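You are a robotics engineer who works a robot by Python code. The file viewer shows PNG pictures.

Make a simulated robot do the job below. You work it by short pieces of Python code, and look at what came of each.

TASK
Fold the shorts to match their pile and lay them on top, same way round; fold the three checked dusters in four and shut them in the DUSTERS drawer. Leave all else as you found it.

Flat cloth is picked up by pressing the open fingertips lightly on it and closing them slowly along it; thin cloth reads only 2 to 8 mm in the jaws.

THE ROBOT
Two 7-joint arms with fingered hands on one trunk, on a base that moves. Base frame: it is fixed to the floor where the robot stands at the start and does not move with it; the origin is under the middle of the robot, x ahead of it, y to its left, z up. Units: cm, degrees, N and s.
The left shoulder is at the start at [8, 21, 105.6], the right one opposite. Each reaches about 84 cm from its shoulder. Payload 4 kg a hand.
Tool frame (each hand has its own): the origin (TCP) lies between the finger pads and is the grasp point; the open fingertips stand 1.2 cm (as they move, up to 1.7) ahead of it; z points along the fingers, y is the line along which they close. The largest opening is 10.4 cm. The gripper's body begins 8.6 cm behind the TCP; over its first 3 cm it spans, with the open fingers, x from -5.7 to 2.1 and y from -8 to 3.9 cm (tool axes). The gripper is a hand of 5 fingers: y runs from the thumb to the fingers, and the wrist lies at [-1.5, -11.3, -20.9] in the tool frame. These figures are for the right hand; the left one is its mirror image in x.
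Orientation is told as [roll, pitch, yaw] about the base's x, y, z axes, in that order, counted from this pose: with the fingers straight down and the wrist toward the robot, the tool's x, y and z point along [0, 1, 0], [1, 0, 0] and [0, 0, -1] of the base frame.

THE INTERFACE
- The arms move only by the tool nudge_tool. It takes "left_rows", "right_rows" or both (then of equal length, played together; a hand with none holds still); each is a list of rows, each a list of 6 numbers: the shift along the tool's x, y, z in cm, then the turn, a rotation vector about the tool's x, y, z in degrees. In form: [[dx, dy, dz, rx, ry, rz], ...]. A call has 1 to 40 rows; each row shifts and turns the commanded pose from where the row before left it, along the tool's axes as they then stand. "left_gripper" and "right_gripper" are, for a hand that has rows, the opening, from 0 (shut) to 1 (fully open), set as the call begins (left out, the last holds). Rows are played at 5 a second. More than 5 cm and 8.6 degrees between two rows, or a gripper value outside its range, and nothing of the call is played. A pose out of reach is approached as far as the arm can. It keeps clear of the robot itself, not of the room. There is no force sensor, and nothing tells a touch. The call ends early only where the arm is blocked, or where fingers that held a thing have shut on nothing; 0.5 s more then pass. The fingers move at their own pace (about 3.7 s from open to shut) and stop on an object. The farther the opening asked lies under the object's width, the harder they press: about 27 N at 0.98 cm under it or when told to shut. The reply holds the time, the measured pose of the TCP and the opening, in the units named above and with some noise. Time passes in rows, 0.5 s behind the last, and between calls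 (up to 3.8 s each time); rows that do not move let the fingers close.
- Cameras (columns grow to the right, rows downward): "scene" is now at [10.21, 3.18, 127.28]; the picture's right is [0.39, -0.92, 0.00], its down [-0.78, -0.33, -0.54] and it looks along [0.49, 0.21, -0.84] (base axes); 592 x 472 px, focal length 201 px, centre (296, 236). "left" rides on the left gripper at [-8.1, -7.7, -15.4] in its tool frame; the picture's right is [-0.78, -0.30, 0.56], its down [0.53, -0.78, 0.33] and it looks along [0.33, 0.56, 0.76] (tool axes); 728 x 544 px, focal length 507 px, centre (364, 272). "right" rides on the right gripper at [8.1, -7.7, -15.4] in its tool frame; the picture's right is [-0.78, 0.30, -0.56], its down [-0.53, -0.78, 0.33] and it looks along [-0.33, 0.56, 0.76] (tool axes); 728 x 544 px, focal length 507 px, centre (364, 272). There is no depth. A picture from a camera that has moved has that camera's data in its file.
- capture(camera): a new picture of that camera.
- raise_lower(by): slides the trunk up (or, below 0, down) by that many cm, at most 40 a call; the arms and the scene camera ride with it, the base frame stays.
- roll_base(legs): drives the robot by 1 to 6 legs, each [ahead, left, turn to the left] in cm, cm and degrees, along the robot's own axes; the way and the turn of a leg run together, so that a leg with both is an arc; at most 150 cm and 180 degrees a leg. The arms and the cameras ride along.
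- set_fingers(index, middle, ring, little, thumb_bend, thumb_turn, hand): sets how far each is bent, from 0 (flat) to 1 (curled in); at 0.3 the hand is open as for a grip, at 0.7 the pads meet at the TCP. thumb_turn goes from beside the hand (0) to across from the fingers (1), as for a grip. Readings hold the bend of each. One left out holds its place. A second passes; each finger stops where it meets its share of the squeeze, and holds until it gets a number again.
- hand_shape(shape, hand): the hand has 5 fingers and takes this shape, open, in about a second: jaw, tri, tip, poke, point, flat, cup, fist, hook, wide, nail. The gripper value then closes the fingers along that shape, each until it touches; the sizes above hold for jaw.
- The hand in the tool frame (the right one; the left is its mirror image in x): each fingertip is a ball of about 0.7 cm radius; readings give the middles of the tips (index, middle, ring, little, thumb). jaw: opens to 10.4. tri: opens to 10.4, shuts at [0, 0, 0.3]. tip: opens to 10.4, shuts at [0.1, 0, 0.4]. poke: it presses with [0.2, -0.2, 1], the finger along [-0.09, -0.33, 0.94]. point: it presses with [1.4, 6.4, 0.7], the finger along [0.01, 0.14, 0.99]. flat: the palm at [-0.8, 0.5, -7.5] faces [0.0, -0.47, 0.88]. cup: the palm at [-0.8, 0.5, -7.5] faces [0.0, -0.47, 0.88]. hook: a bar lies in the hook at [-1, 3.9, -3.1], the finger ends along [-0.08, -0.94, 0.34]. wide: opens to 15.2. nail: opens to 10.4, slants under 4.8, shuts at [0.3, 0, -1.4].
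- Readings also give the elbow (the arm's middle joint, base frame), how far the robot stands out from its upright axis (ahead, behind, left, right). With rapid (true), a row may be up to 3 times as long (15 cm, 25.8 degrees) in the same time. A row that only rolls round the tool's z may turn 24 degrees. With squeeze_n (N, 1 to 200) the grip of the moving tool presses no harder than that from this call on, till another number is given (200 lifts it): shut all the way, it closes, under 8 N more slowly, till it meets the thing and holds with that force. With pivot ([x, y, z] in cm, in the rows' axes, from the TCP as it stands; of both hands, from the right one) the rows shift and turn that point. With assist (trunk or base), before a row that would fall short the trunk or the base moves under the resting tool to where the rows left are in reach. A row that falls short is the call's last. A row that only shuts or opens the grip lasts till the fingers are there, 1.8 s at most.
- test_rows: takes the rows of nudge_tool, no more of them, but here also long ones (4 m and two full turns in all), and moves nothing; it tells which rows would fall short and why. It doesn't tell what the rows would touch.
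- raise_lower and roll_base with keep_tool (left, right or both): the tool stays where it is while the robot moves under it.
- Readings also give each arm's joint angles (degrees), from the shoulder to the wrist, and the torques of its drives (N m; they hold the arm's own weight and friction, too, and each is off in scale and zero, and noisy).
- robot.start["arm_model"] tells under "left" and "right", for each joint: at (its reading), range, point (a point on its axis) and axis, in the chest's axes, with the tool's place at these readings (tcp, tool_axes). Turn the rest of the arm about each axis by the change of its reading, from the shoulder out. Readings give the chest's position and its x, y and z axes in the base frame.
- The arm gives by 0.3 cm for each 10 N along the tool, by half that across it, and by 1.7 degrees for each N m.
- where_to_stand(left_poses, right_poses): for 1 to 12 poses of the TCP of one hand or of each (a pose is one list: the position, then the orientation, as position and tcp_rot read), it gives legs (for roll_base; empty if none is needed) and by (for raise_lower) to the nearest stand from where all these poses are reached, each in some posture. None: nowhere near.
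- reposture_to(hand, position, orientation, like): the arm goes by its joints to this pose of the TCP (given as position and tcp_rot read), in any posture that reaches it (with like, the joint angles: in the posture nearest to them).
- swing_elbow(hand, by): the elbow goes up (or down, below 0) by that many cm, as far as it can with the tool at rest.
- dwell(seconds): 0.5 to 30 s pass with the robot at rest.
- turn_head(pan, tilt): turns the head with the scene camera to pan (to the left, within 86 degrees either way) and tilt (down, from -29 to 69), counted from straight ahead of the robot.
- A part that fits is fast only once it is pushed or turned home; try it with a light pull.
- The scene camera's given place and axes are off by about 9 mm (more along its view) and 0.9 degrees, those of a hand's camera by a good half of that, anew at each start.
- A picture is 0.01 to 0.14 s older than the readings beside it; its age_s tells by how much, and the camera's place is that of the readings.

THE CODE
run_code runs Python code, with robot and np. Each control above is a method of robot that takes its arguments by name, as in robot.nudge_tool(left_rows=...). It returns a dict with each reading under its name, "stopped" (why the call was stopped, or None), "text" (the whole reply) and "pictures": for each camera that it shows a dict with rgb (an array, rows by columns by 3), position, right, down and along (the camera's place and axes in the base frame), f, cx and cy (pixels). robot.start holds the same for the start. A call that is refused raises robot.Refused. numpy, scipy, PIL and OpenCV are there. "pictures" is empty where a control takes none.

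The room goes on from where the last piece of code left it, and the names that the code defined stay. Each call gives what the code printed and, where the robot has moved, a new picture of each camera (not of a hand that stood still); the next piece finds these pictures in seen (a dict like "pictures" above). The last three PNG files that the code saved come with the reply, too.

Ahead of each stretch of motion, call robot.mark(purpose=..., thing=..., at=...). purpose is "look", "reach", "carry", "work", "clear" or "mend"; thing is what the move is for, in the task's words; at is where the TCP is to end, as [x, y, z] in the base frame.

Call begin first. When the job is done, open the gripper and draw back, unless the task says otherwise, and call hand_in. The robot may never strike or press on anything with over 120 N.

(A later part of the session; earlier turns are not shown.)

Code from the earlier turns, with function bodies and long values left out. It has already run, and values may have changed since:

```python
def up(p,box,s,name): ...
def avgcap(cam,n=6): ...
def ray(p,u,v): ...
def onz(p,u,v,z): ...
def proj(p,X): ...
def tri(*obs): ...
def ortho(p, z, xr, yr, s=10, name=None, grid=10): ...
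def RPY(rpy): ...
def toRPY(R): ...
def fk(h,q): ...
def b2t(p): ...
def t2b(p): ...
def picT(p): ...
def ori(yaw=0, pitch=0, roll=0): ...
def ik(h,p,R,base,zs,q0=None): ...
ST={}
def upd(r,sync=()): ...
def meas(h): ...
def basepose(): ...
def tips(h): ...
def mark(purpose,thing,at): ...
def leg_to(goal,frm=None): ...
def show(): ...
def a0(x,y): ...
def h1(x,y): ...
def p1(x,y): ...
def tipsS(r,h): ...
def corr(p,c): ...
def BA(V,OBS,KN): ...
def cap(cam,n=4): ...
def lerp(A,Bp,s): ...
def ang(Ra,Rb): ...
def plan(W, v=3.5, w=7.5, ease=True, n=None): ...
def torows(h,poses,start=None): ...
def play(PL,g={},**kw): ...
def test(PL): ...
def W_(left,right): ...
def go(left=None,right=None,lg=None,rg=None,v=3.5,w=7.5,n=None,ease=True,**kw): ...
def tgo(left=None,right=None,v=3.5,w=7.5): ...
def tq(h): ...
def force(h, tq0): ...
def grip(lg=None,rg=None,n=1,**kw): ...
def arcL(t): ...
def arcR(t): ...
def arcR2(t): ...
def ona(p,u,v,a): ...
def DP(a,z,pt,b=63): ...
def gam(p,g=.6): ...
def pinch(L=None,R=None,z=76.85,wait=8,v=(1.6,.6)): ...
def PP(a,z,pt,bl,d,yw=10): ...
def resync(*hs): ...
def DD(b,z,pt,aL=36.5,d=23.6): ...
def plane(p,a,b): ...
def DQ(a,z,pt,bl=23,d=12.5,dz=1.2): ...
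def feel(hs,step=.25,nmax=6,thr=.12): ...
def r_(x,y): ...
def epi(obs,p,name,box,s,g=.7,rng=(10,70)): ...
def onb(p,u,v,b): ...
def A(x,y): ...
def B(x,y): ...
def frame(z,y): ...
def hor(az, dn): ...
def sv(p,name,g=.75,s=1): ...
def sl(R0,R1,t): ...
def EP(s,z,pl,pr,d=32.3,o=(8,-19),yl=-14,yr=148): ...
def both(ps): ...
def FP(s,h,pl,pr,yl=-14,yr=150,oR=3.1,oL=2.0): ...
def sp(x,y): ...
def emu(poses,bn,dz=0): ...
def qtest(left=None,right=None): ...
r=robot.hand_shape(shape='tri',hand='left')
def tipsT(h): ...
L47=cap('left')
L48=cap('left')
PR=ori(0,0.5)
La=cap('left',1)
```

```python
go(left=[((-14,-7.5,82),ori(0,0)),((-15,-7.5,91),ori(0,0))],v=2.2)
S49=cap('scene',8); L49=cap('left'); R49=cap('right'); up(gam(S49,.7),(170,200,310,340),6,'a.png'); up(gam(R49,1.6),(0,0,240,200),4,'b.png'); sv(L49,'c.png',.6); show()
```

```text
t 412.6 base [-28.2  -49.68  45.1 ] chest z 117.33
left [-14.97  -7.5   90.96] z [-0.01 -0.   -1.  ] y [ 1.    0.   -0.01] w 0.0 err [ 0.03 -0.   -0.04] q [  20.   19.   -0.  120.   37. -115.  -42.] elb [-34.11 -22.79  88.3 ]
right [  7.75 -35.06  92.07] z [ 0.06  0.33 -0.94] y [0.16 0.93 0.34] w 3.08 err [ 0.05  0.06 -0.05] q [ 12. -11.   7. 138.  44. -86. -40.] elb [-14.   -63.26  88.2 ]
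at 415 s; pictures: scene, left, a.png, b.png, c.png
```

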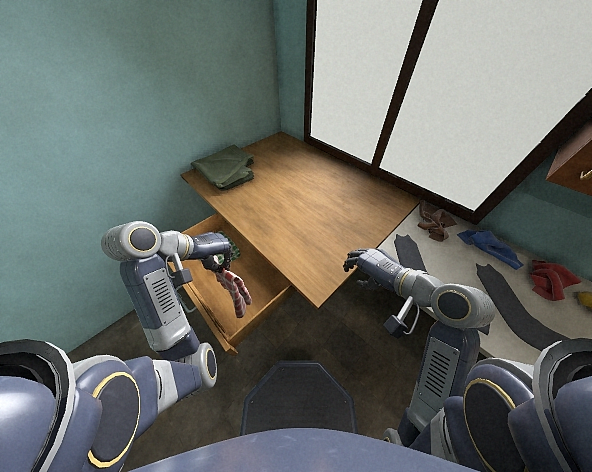

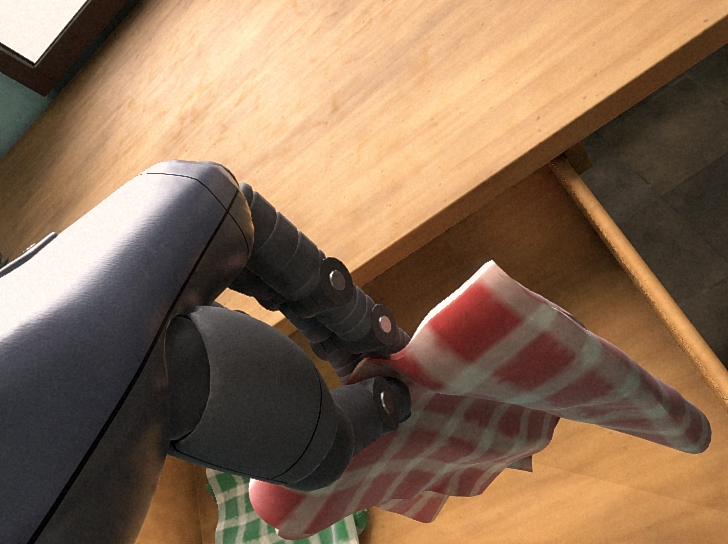

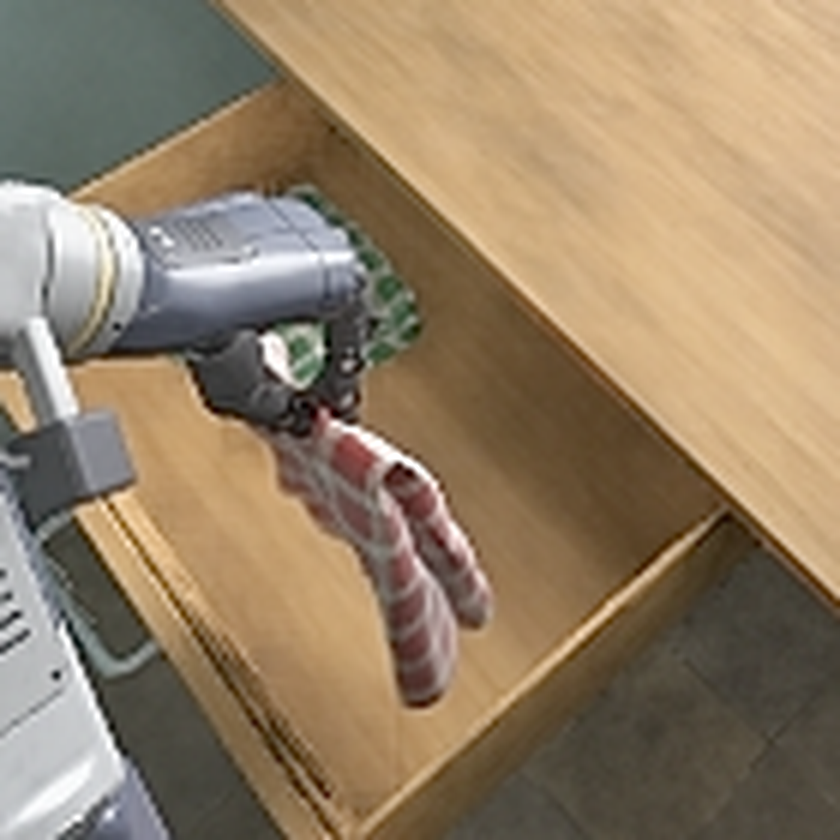

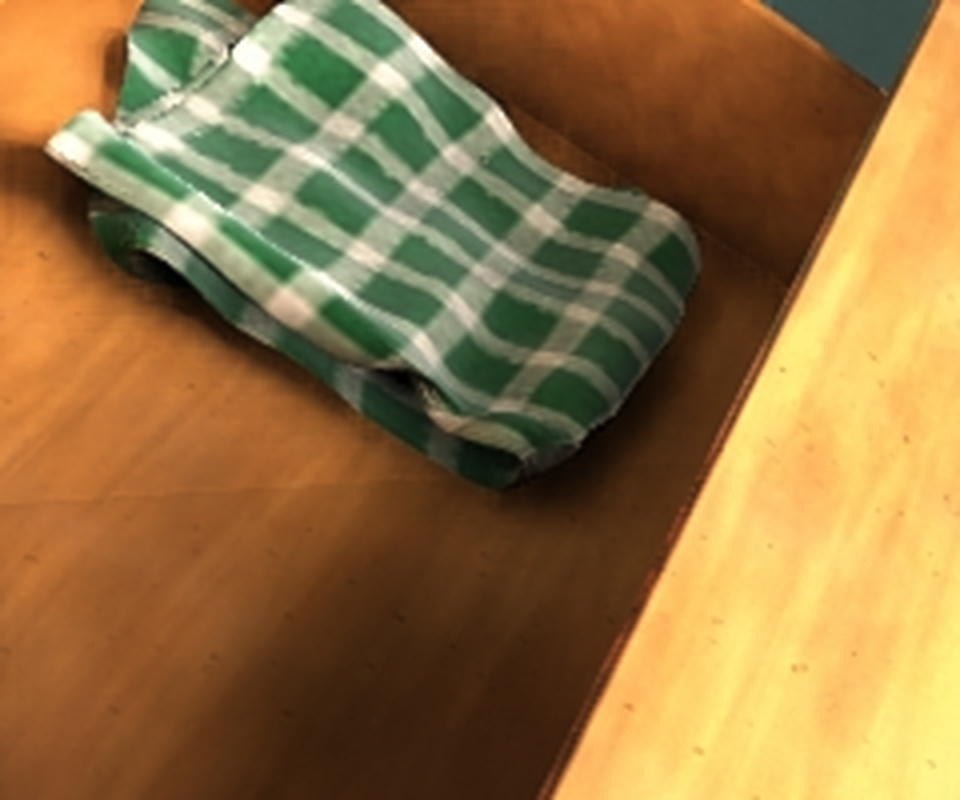

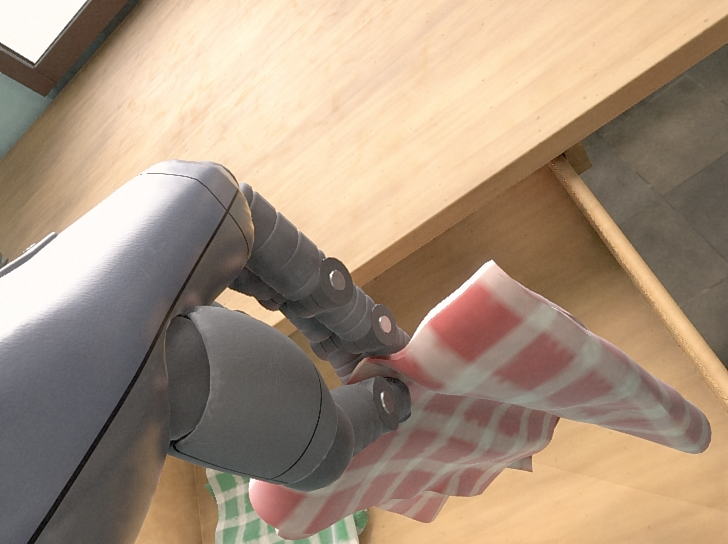

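```python
print('near fold corner',tri((L49,702,447),(S49,240,316.5)))
for uv in ((480,492),(532,470),(430,522),(560,415),(290,536)): print(uv,onz(L49,*uv,73),onz(L49,*uv,76))
bb=-8
Wd=[((-24,bb,93.5),ori(0,0)),((-31.5,bb,92.5),ori(0,0)),((-30.5,bb,86),ori(0,0)),((-26,bb,80),ori(0,0)),((-20,bb,76.5),ori(0,0)),((-13,bb,72),ori(0,0)),((-8.5,bb,68.5),ori(0,2)),((-6.9,bb,66.9),ori(0,3))]
for dz in (0,-6): print(qtest(left=emu(Wd,basepose(),dz)))
```

```text
near fold corner (array([-20.15, -15.16,  73.91]), [0.42, 0.42])
(480, 492) [-18.08  -2.66  73.  ] [-18.49  -3.81  76.  ]
(532, 470) [-18.16  -6.36  73.  ] [-18.56  -7.17  76.  ]
(430, 522) [-18.48   1.41  73.  ] [-18.86  -0.1   76.  ]
(560, 415) [-16.02  -9.46  73.  ] [-16.61  -9.99  76.  ]
(290, 536) [-15.4   13.24  73.  ] [-16.04  10.67  76.  ]
left hand would fall short: row 5 (row 5: joint 1, 6 at its end (1 is at the shoulder); short by 5.0 cm and 0.0 degrees; another posture of the arm reaches the last pose; with assist the robot looks for a place from which the rows are in reach)
left hand would fall short: row 4 (row 4: the arm would meet the robot's body; short by 0.9 cm and 0.0 degrees; another posture of the arm reaches the last pose; with assist the robot looks for a place from which the rows are in reach)
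at 415 s; pictures: scene
```

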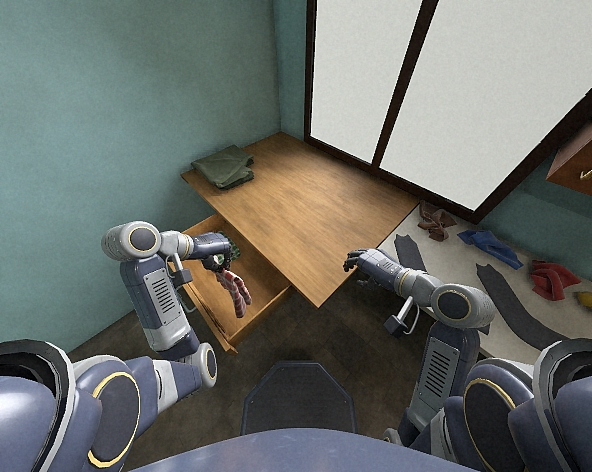

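```python
def mk(pt,yw,bb=-8): return [((-24,bb,93.5),ori(yw*.6,pt*.6)),((-31,bb,92.5),ori(yw,pt)),((-30.5,bb,86),ori(yw*.6,pt*.7)),((-26,bb,80),ori(0,pt*.3)),((-20,bb,76.5),ori(0,0)),((-13,bb,72),ori(0,0)),((-8.5,bb,68.5),ori(0,2)),((-6.9,bb,66.9),ori(0,3))]
for pt,yw in ((10,0),(20,0),(10,-15),(20,-20),(0,-25),(15,15)): print(pt,yw,qtest(left=mk(pt,yw))[:110])
for bn in ((-36,-52,45),(-33,-55,45),(-28,-56,45)): print(bn,qtest(left=emu(mk(8,0),bn))[:110])
```

```text
10 0 left hand would fall short: row 4, 5 (row 4: joint 1, 6 at its end (1 is at the shoulder); short by 1.5 cm and
20 0 left hand would fall short: row 4, 5 (row 4: joint 1, 6 at its end (1 is at the shoulder); short by 2.7 cm and
10 -15 left hand would fall short: row 4, 5 (row 4: joint 1, 6 at its end (1 is at the shoulder); short by 0.5 cm and
20 -20 left hand would fall short: row 5, 6 (row 5: joint 1, 6 at its end (1 is at the shoulder); short by 3.9 cm and
0 -25 every row is in reach
15 15 left hand would fall short: row 4, 5 (row 4: joint 1, 6 at its end (1 is at the shoulder); short by 2.5 cm and
(-36, -52, 45) every row is in reach
(-33, -55, 45) every row is in reach
(-28, -56, 45) every row is in reach
at 415 s; pictures: scene
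```

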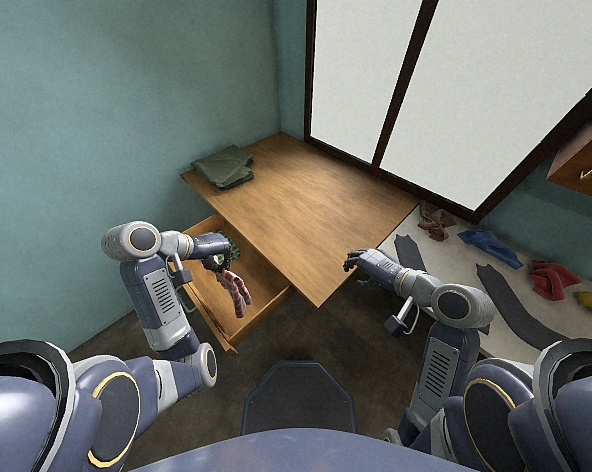

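```python
bn=(-37,-51,45)
Wd=mk(0,0)[2:]
print(qtest(left=emu(mk(0,0),bn)))
mark('mend','red checked duster',(-6.9,-8,66.9))
go(left=[((-22.3,-6.7,93.5),ori(0,0))])
r=robot.roll_base(legs=[leg_to(bn)]); upd(r); print(r['stopped']); resync()
S50=cap('scene',4); up(gam(S50,.7),(170,190,330,350),5,'a.png')
print(qtest(left=Wd))
go(left=Wd[:3],v=2)
S51=cap('scene',8); L51=cap('left'); up(gam(S51,.7),(170,190,330,350),5,'b.png'); show()
```

```text
every row is in reach
None
every row is in reach
t 423.3 base [-36.91 -51.75  45.2 ] chest z 117.29
left [-19.99  -8.05  76.57] z [-0.  0. -1.] y [ 1. -0. -0.] w 0.0 err [ 0.01 -0.05  0.07] q [ 69.   8. -61. 102.  36. -82. -50.] elb [-49.21 -28.59  87.5 ]
right [ -0.99 -36.41  92.06] z [ 0.06  0.33 -0.94] y [0.16 0.93 0.34] w 3.08 err [-0.   -0.04  0.01] q [ 12. -10.   7. 138.  44. -86. -39.] elb [-22.8  -64.58  88.2 ]
at 424 s; pictures: scene, right, left, a.png, b.png
```

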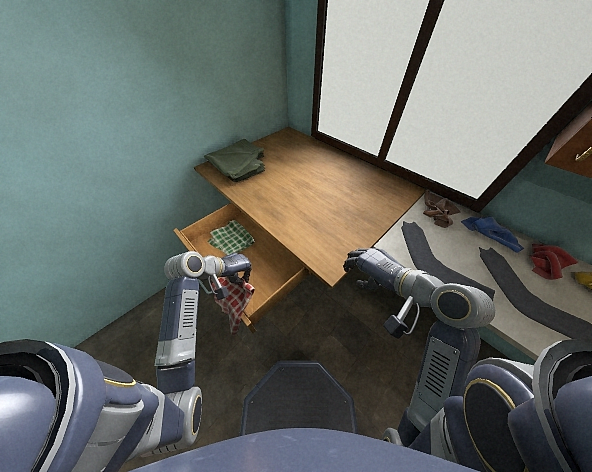

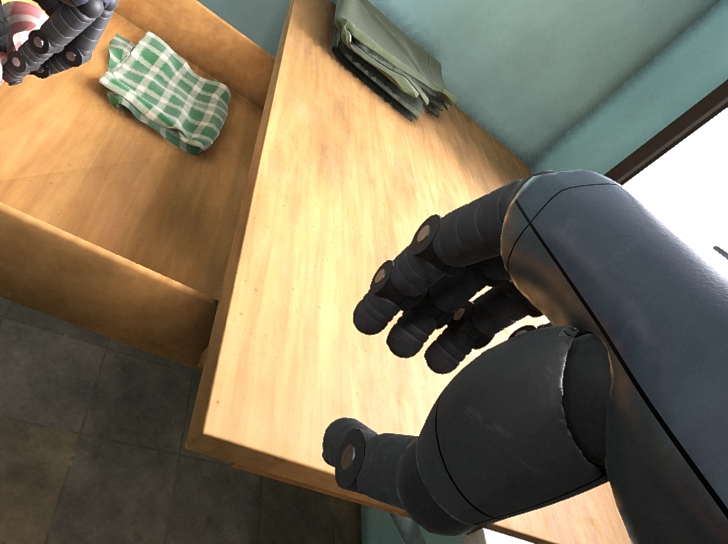

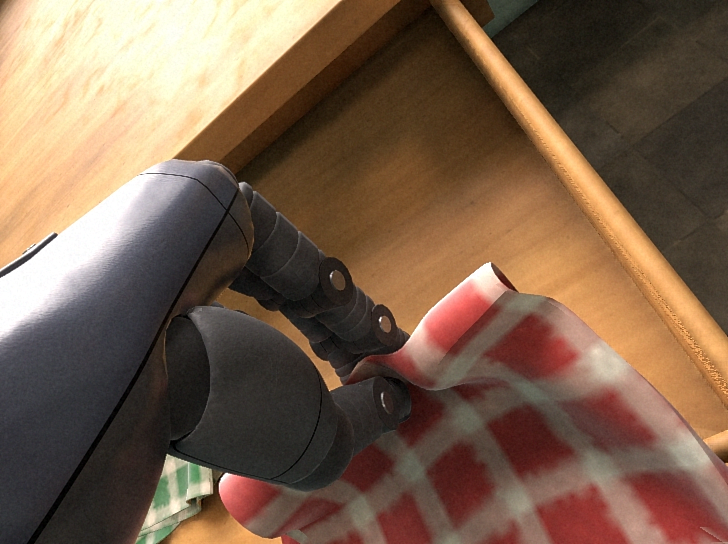

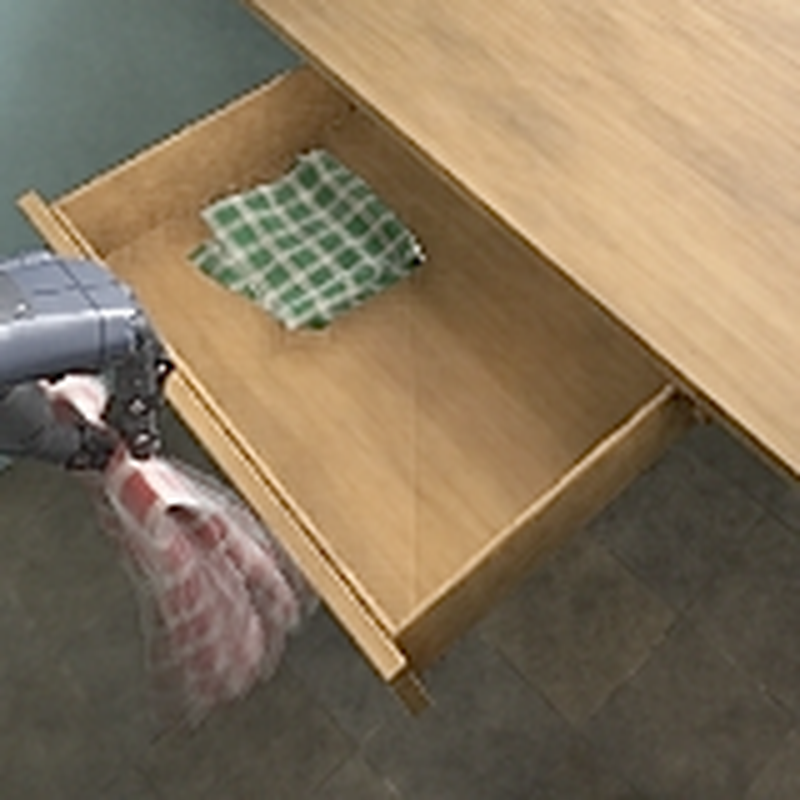

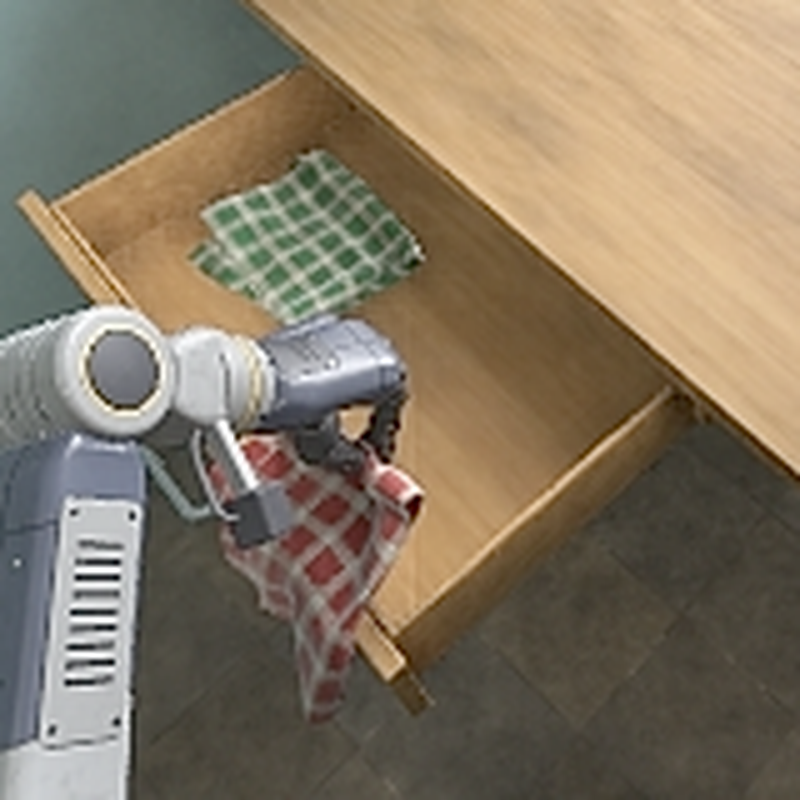

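```python
print(onz(L51,700,440,74.5),onz(S51,170+318/5,190+718/5,70))
bb=-7.2
go(left=[((-13,bb,72),ori(0,0)),((-8.5,bb,68.5),ori(0,2)),((-6.9,bb,66.9),ori(0,3))],v=1.8)
S52=cap('scene',8); L52=cap('left'); up(gam(S52,.7),(190,220,310,340),7,'b.png'); show()
```

```text
[-26.43 -15.92  74.5 ] [-33.01 -17.79  70.  ]
t 426.7 base [-36.91 -51.75  45.2 ] chest z 117.29
left [-6.88 -7.15 66.97] z [ 0.05 -0.   -1.  ] y [ 1.   -0.    0.05] w 0.0 err [0.02 0.05 0.07] q [ 36.  25. -60.  68.  46. -48. -39.] elb [-46.19 -19.04  89.8 ]
right [ -0.98 -36.41  92.07] z [ 0.06  0.33 -0.94] y [0.16 0.93 0.34] w 3.08 err [ 0.01 -0.05  0.02] q [ 12. -10.   7. 138.  44. -86. -39.] elb [-22.8  -64.58  88.2 ]
at 427 s; pictures: scene, left, b.png
```

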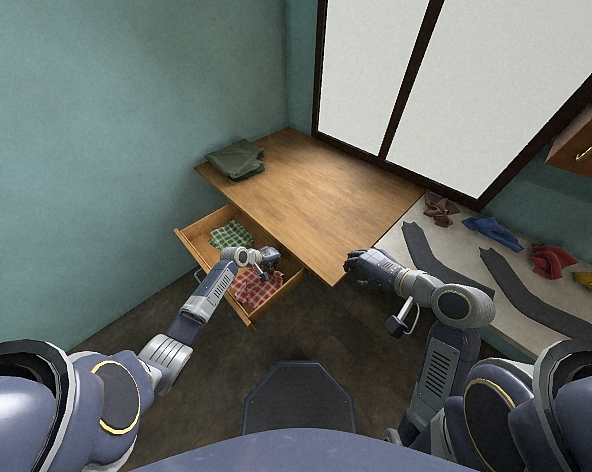

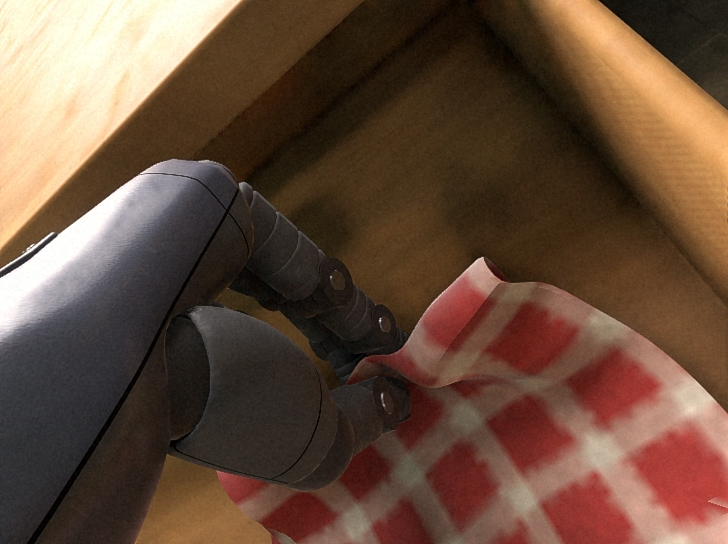

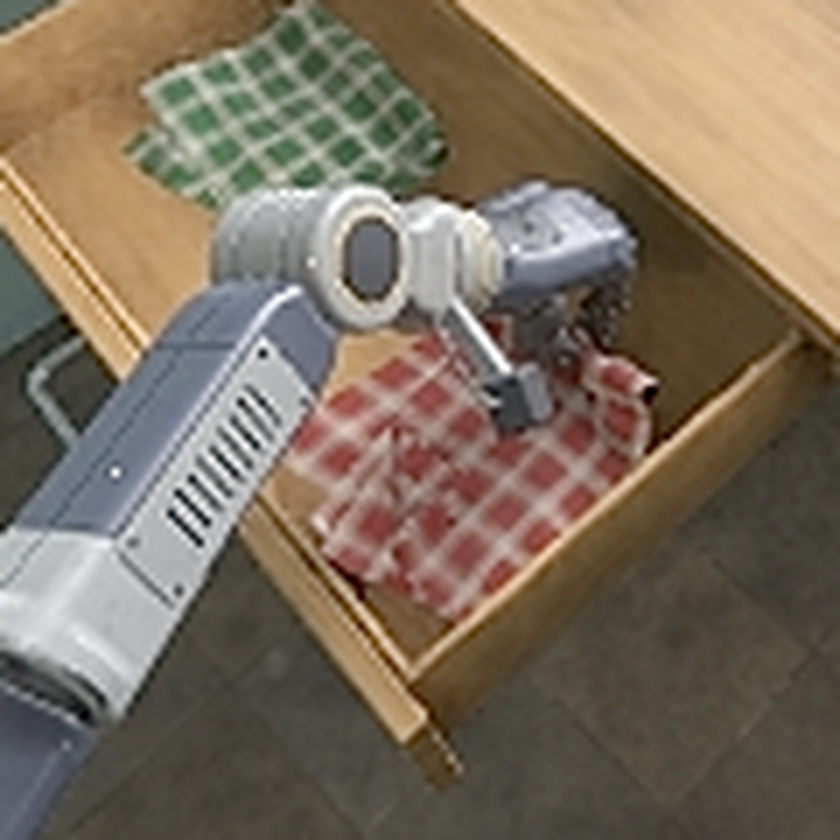

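```python
S52=cap('scene',16)
ortho(gam(S52,.7),65,(-30,4),(-22,14),25,'a.png',2)
```

```text
at 427 s; pictures: a.png
```

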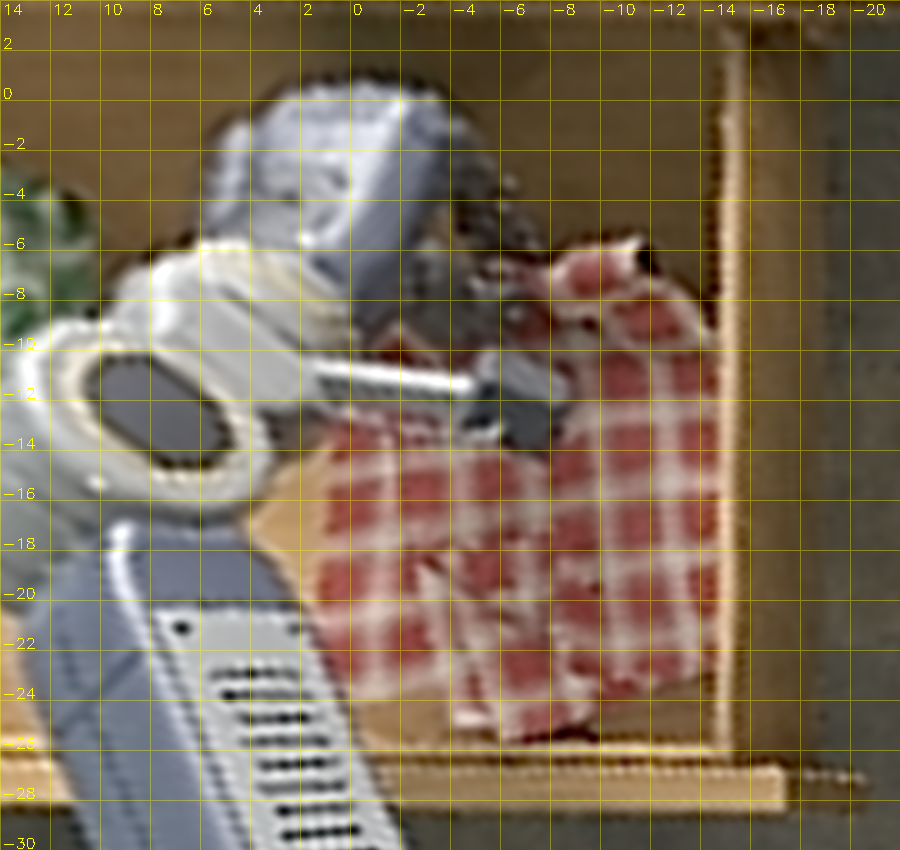

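```python
W=[((-7.5,-7.2,74),ori(0,3)),((-6,-7.2,79.5),ori(0,3)),((0,-7.2,80),ori(0,3))]
print(qtest(left=W))
mark('mend','red checked duster',(23,-8,78.8))
go(left=W,v=2.5)
r=robot.roll_base(legs=[leg_to((-15,-52,43))]); upd(r); print(r['stopped']); resync()
S53=cap('scene',12); L53=cap('left'); ortho(gam(S53,.8),76.3,(-2,32),(-24,12),25,'a.png',2); show()
```

```text
every row is in reach
None
t 431.9 base [-15.1  -51.98  43.2 ] chest z 117.31
left [23.48 -8.67 80.06] z [ 0.06 -0.   -1.  ] y [ 1.   -0.03  0.06] w 0.0 err [0. 0. 0.] q [ 25.  41. -56.  75.  45. -60. -18.] elb [-17.91 -12.79  94.  ]
right [ 21.48 -37.81  92.08] z [ 0.07  0.33 -0.94] y [0.2  0.92 0.34] w 3.08 err [0. 0. 0.] q [ 12. -11.   7. 138.  44. -86. -40.] elb [ -1.38 -65.22  88.2 ]
at 432 s; pictures: scene, right, left, a.png
```

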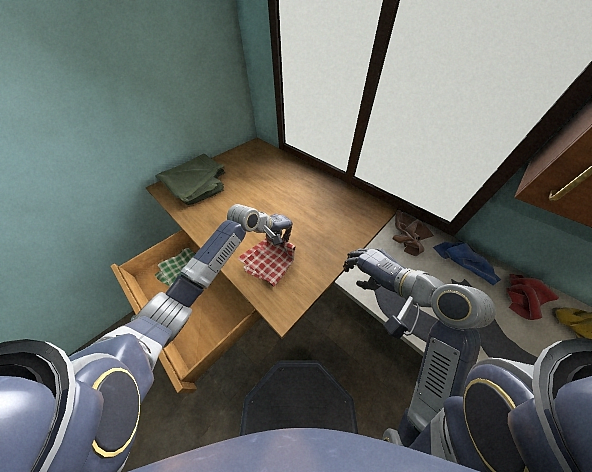

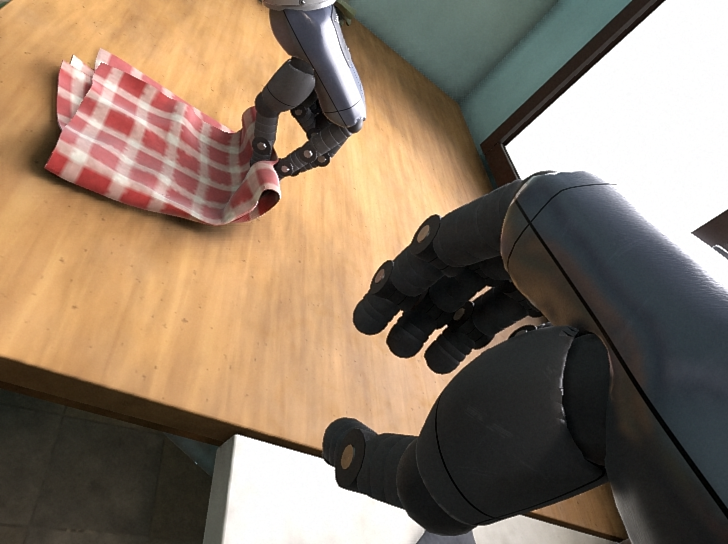

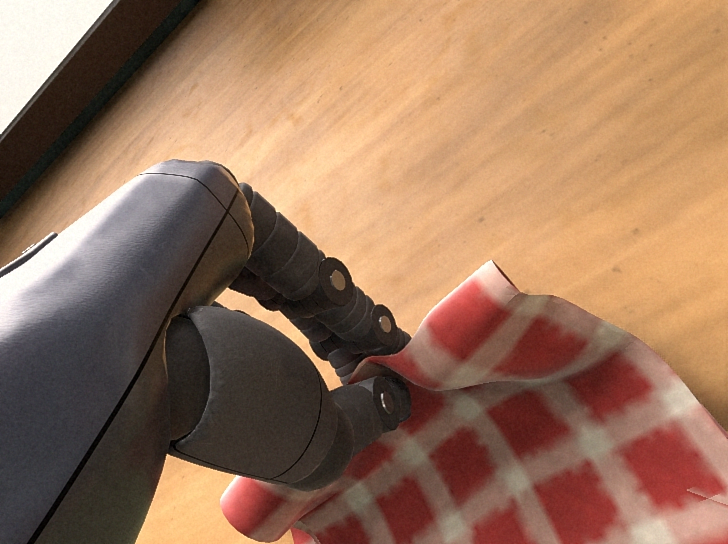

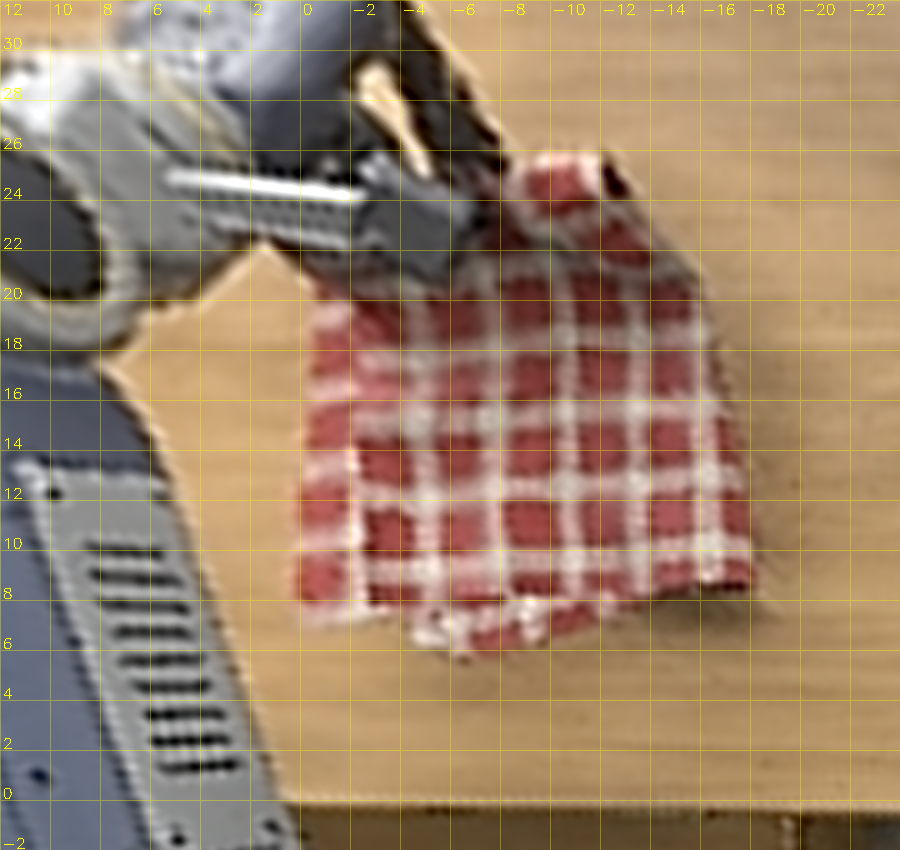

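```python
R53=cap('right',8); up(gam(R53,1),(30,30,170,180),7,'a.png'); ortho(gam(R53,1),76.3,(2,28),(-22,6),32,'b.png',2)
```

```text
at 432 s; pictures: a.png, b.png
```

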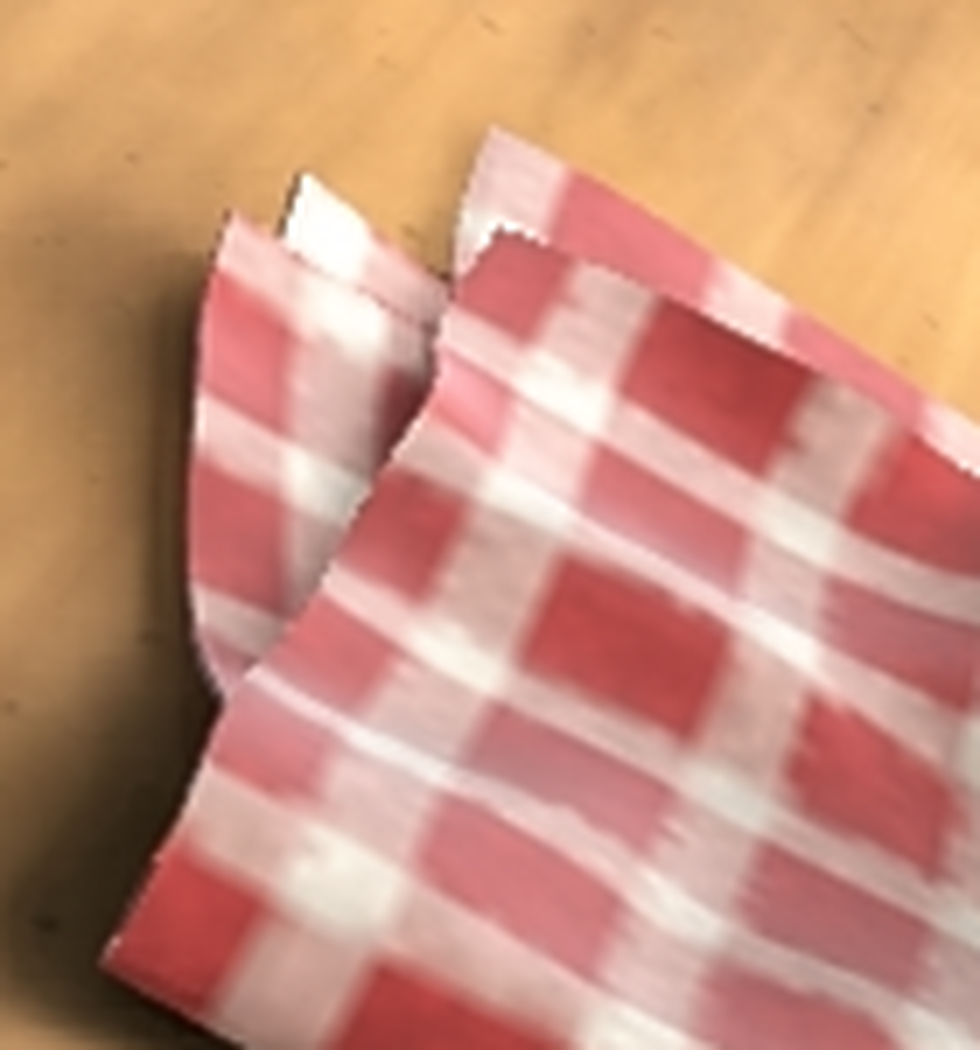

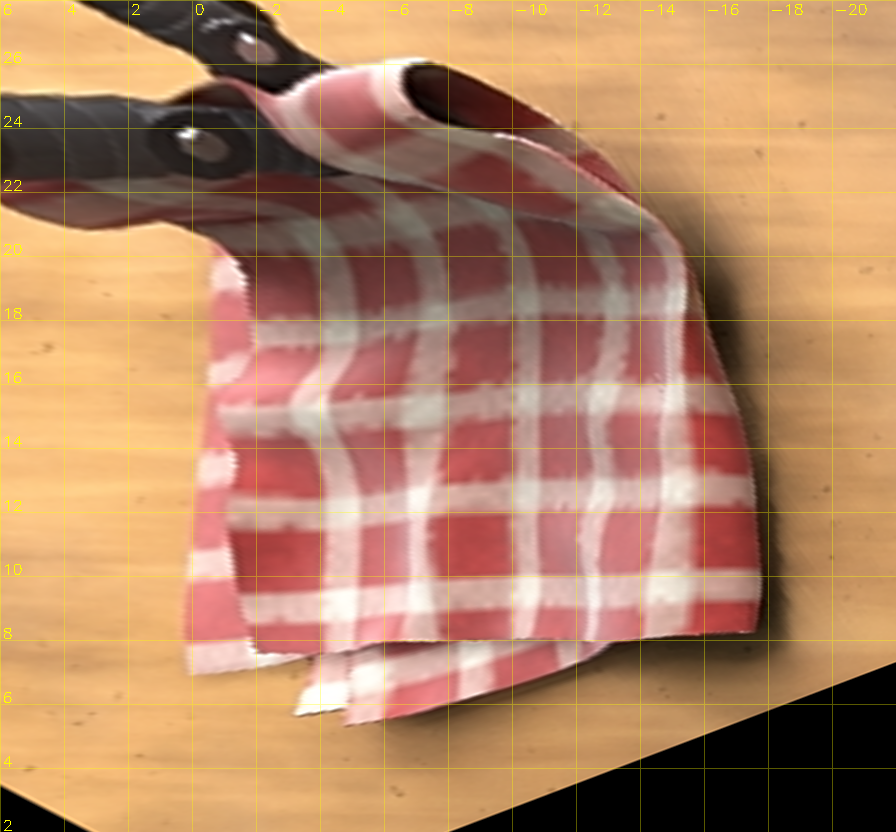

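```python
S53b=S53
uvS=proj(S53,[8.4,-18.3,76.3]); print(uvS)
print('tube corner',tri((R53,45,167),(S53,*uvS)))
print('inner b',tri((R53,63,60.5),(S53,*proj(S53,[5.7,-6.4,76.3]))))
print('outer a',tri((R53,101,63),(S53,*proj(S53,[7.9,-2.4,76.3]))))
for pt in (30,45):
    W=[((13,-26,84),ori(88,pt)),((10.5,-17.5,78.5),ori(90,pt))]
    print(pt,qtest(right=W))
up(gam(R53,.8),(20,110,300,260),3.5,'a.png')
```

```text
[273.53 287.13]
tube corner (array([  8.28, -18.63,  77.27]), [0.12, 0.12])
inner b (array([ 5.54, -7.16, 77.72]), [0.13, 0.13])
outer a (array([ 7.72, -2.71, 76.7 ]), [0.09, 0.09])
30 every row is in reach
45 every row is in reach
at 432 s; pictures: scene, a.png
```

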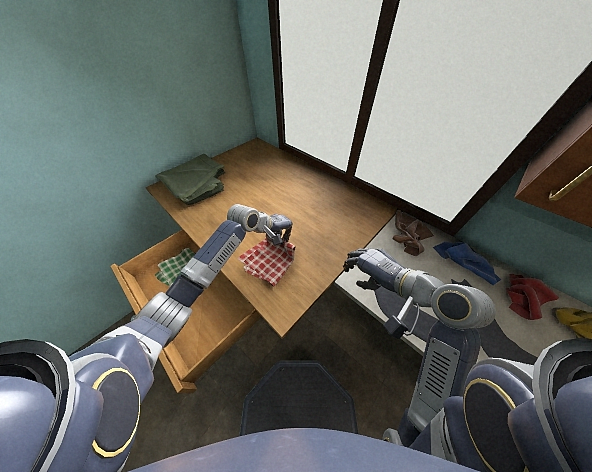

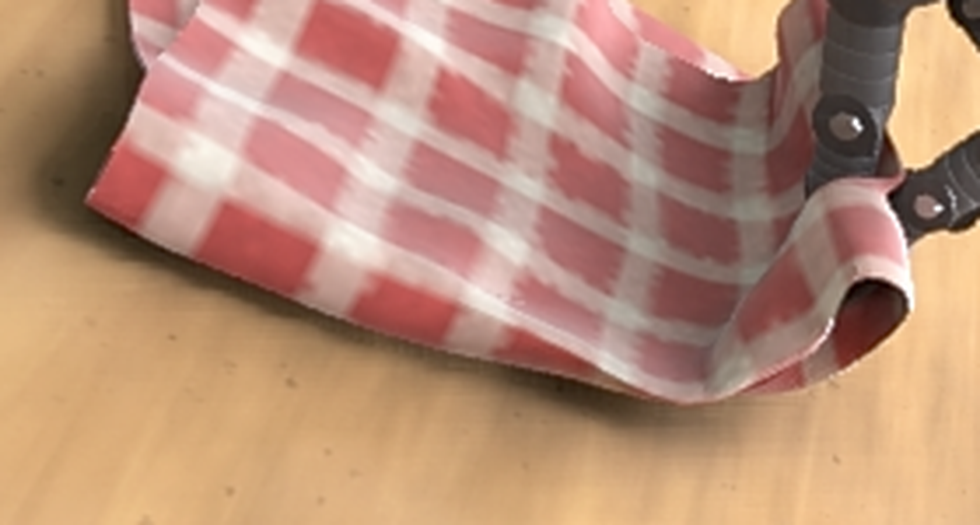

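```python
RR=ori(92,45)
mark('mend','red checked duster',(10.6,-15.8,78.9))
T0={'right':tq('right')}
go(right=[((14,-28,84),ori(88,38)),((10.6,-21.5,79.3),RR),((10.6,-19.5,78.95),RR)],rg=.35,v=[3,2.2,1.2])
R54=cap('right'); print(tips('right'))
go(right=[((10.6,-15.9,78.95),RR)],v=1)
show(); sv(R54,'a.png',1)
```

```text
[[  9.94 -17.37  80.42]
 [ 11.59 -17.31  80.49]
 [ 13.39 -17.56  80.82]
 [ 14.87 -18.29  81.89]
 [ 10.69 -21.09  76.94]]
t 436.1 base [-15.1  -51.98  43.2 ] chest z 117.31
left [23.48 -8.66 80.04] z [ 0.06 -0.   -1.  ] y [ 1.   -0.03  0.06] w 0.0 err [-0.    0.01 -0.02] q [ 25.  41. -56.  75.  45. -60. -18.] elb [-17.91 -12.79  94.  ]
right [ 10.61 -15.88  78.92] z [-0.02  0.7  -0.71] y [-0.02  0.71  0.7 ] w 3.67 err [ 0.01  0.02 -0.03] q [ -1.  -8. -23.  90.  84. -24. -91.] elb [  1.33 -66.43  87.9 ]
at 436 s; pictures: scene, right, a.png
```

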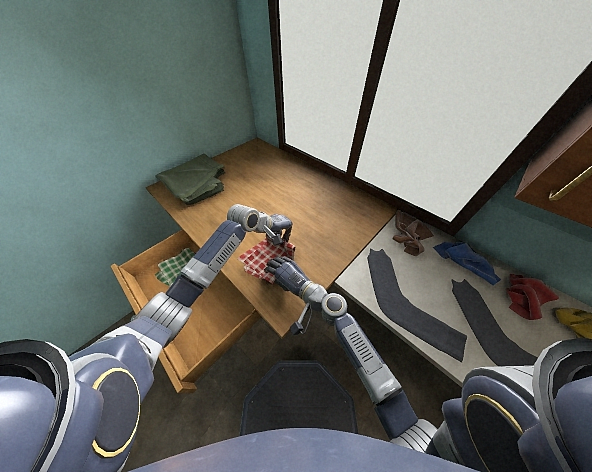

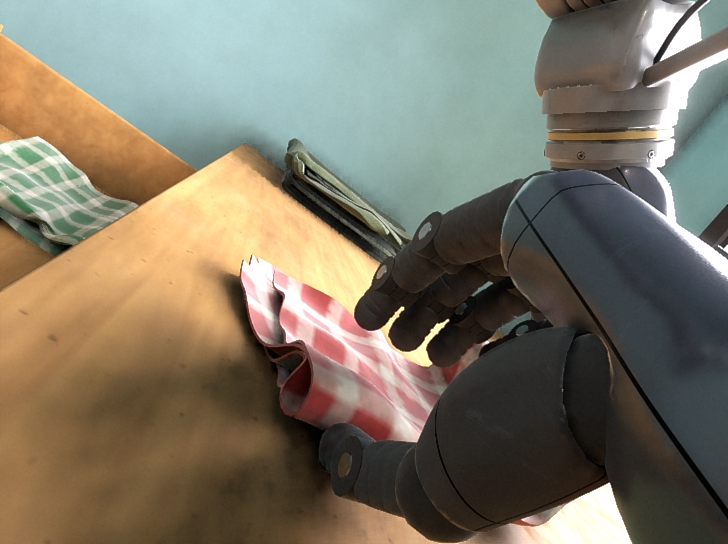

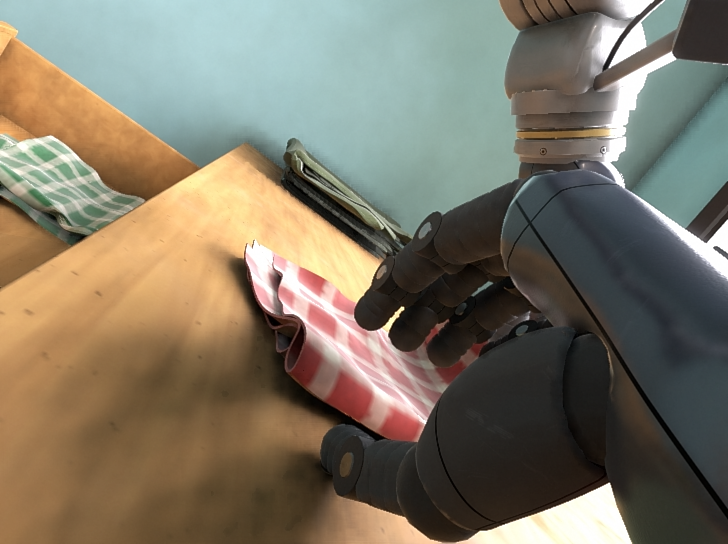

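```python
R55=cap('right',6); up(gam(R55,.7),(225,240,425,480),4.5,'a.png')
for uv in ((283,412),(311,375),(303,343),(276,362),(279,385),(265,345),(283,300)): print(uv,ona(R55,*uv,8.0))
```

```text
(283, 412) [  8.   -18.22  77.32]
(311, 375) [  8.   -18.15  78.74]
(303, 343) [  8.   -15.54  78.52]
(276, 362) [  8.  -14.3  76.9]
(279, 385) [  8.  -16.3  77.1]
(265, 345) [  8.   -11.31  76.04]
(283, 300) [ 8.   -8.73 77.39]
at 436 s; pictures: a.png
```

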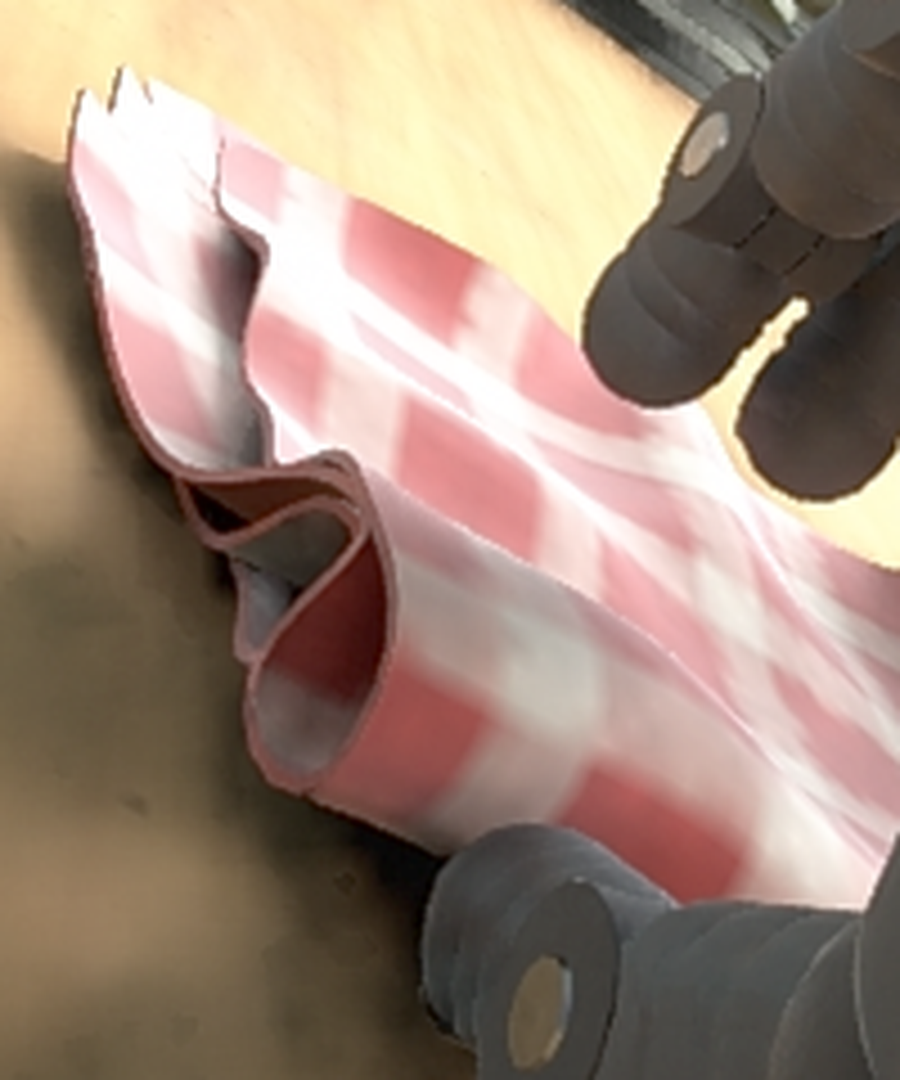

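```python
RR=ori(92,32)
go(right=[((10.2,-17.4,78.55),RR)],v=1,w=5)
R56=cap('right',2); up(gam(R56,.7),(225,240,465,500),4,'a.png'); print(tips('right'))
for uv in ((283,412),): pass
show()
```

```text
[[  9.5  -15.02  79.55]
 [ 11.15 -14.95  79.62]
 [ 12.95 -15.12  80.01]
 [ 14.42 -15.6   81.22]
 [ 10.27 -19.41  76.98]]
t 437.4 base [-15.1  -51.98  43.2 ] chest z 117.31
left [23.48 -8.65 80.03] z [ 0.06 -0.   -1.  ] y [ 1.   -0.03  0.06] w 0.0 err [-0.    0.03 -0.03] q [ 25.  41. -56.  75.  45. -60. -18.] elb [-17.91 -12.79  94.  ]
right [ 10.18 -17.4   78.59] z [-0.02  0.53 -0.85] y [-0.03  0.85  0.53] w 3.65 err [-0.02  0.    0.04] q [  0.  -8. -26.  98.  41. -31. -48.] elb [  1.5  -66.21  87.8 ]
at 437 s; pictures: scene, right, a.png
```

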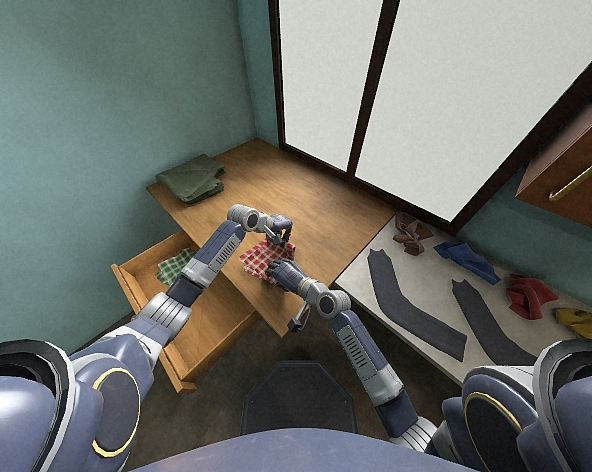

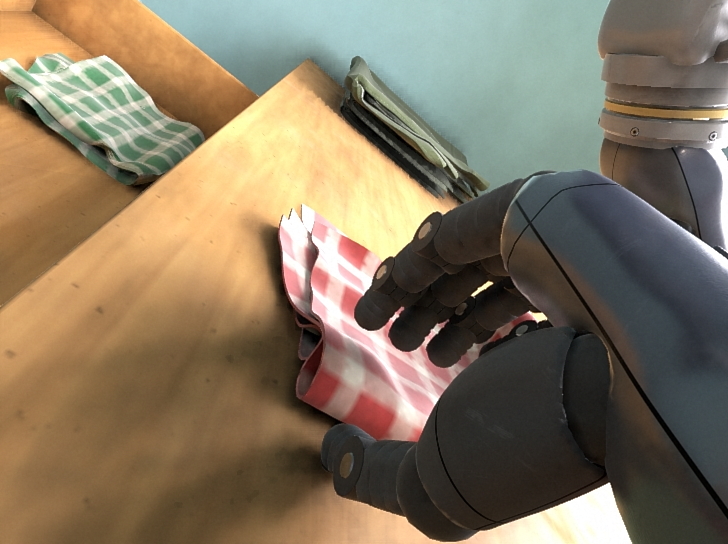

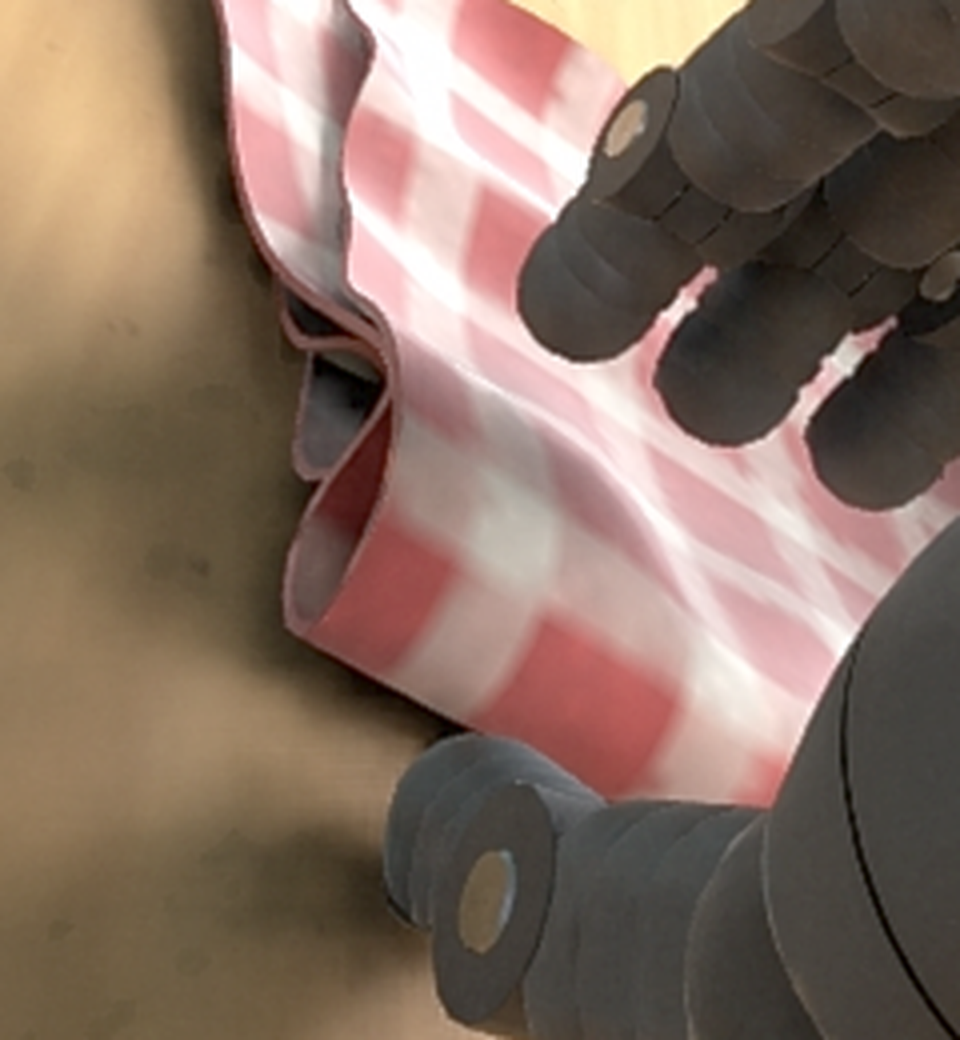

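```python
go(right=[((10.2,-17.0,77.8),RR)],rg=0,n=7,ease=False); grip(rg=0,n=1)
Ra=cap('right',1); up(gam(Ra,.7),(225,240,465,500),4,'a.png')
go(right=[((11,-16.5,82),RR)],v=1.4)
Rb=cap('right',2); up(gam(Rb,.7),(180,200,500,544),3,'b.png'); show()
```

```text
t 441.2 base [-15.1  -51.98  43.2 ] chest z 117.31
left [23.48 -8.65 80.03] z [ 0.06 -0.   -1.  ] y [ 1.   -0.03  0.06] w 0.0 err [-0.    0.03 -0.03] q [ 25.  41. -56.  75.  45. -60. -18.] elb [-17.91 -12.79  94.  ]
right [ 10.99 -16.41  82.  ] z [-0.02  0.53 -0.85] y [-0.03  0.85  0.53] w 0.0 err [-0.01  0.09  0.  ] q [  0.  -4. -28. 102.  34. -36. -39.] elb [  3.02 -64.87  87.5 ]
at 441 s; pictures: scene, right, a.png, b.png
```

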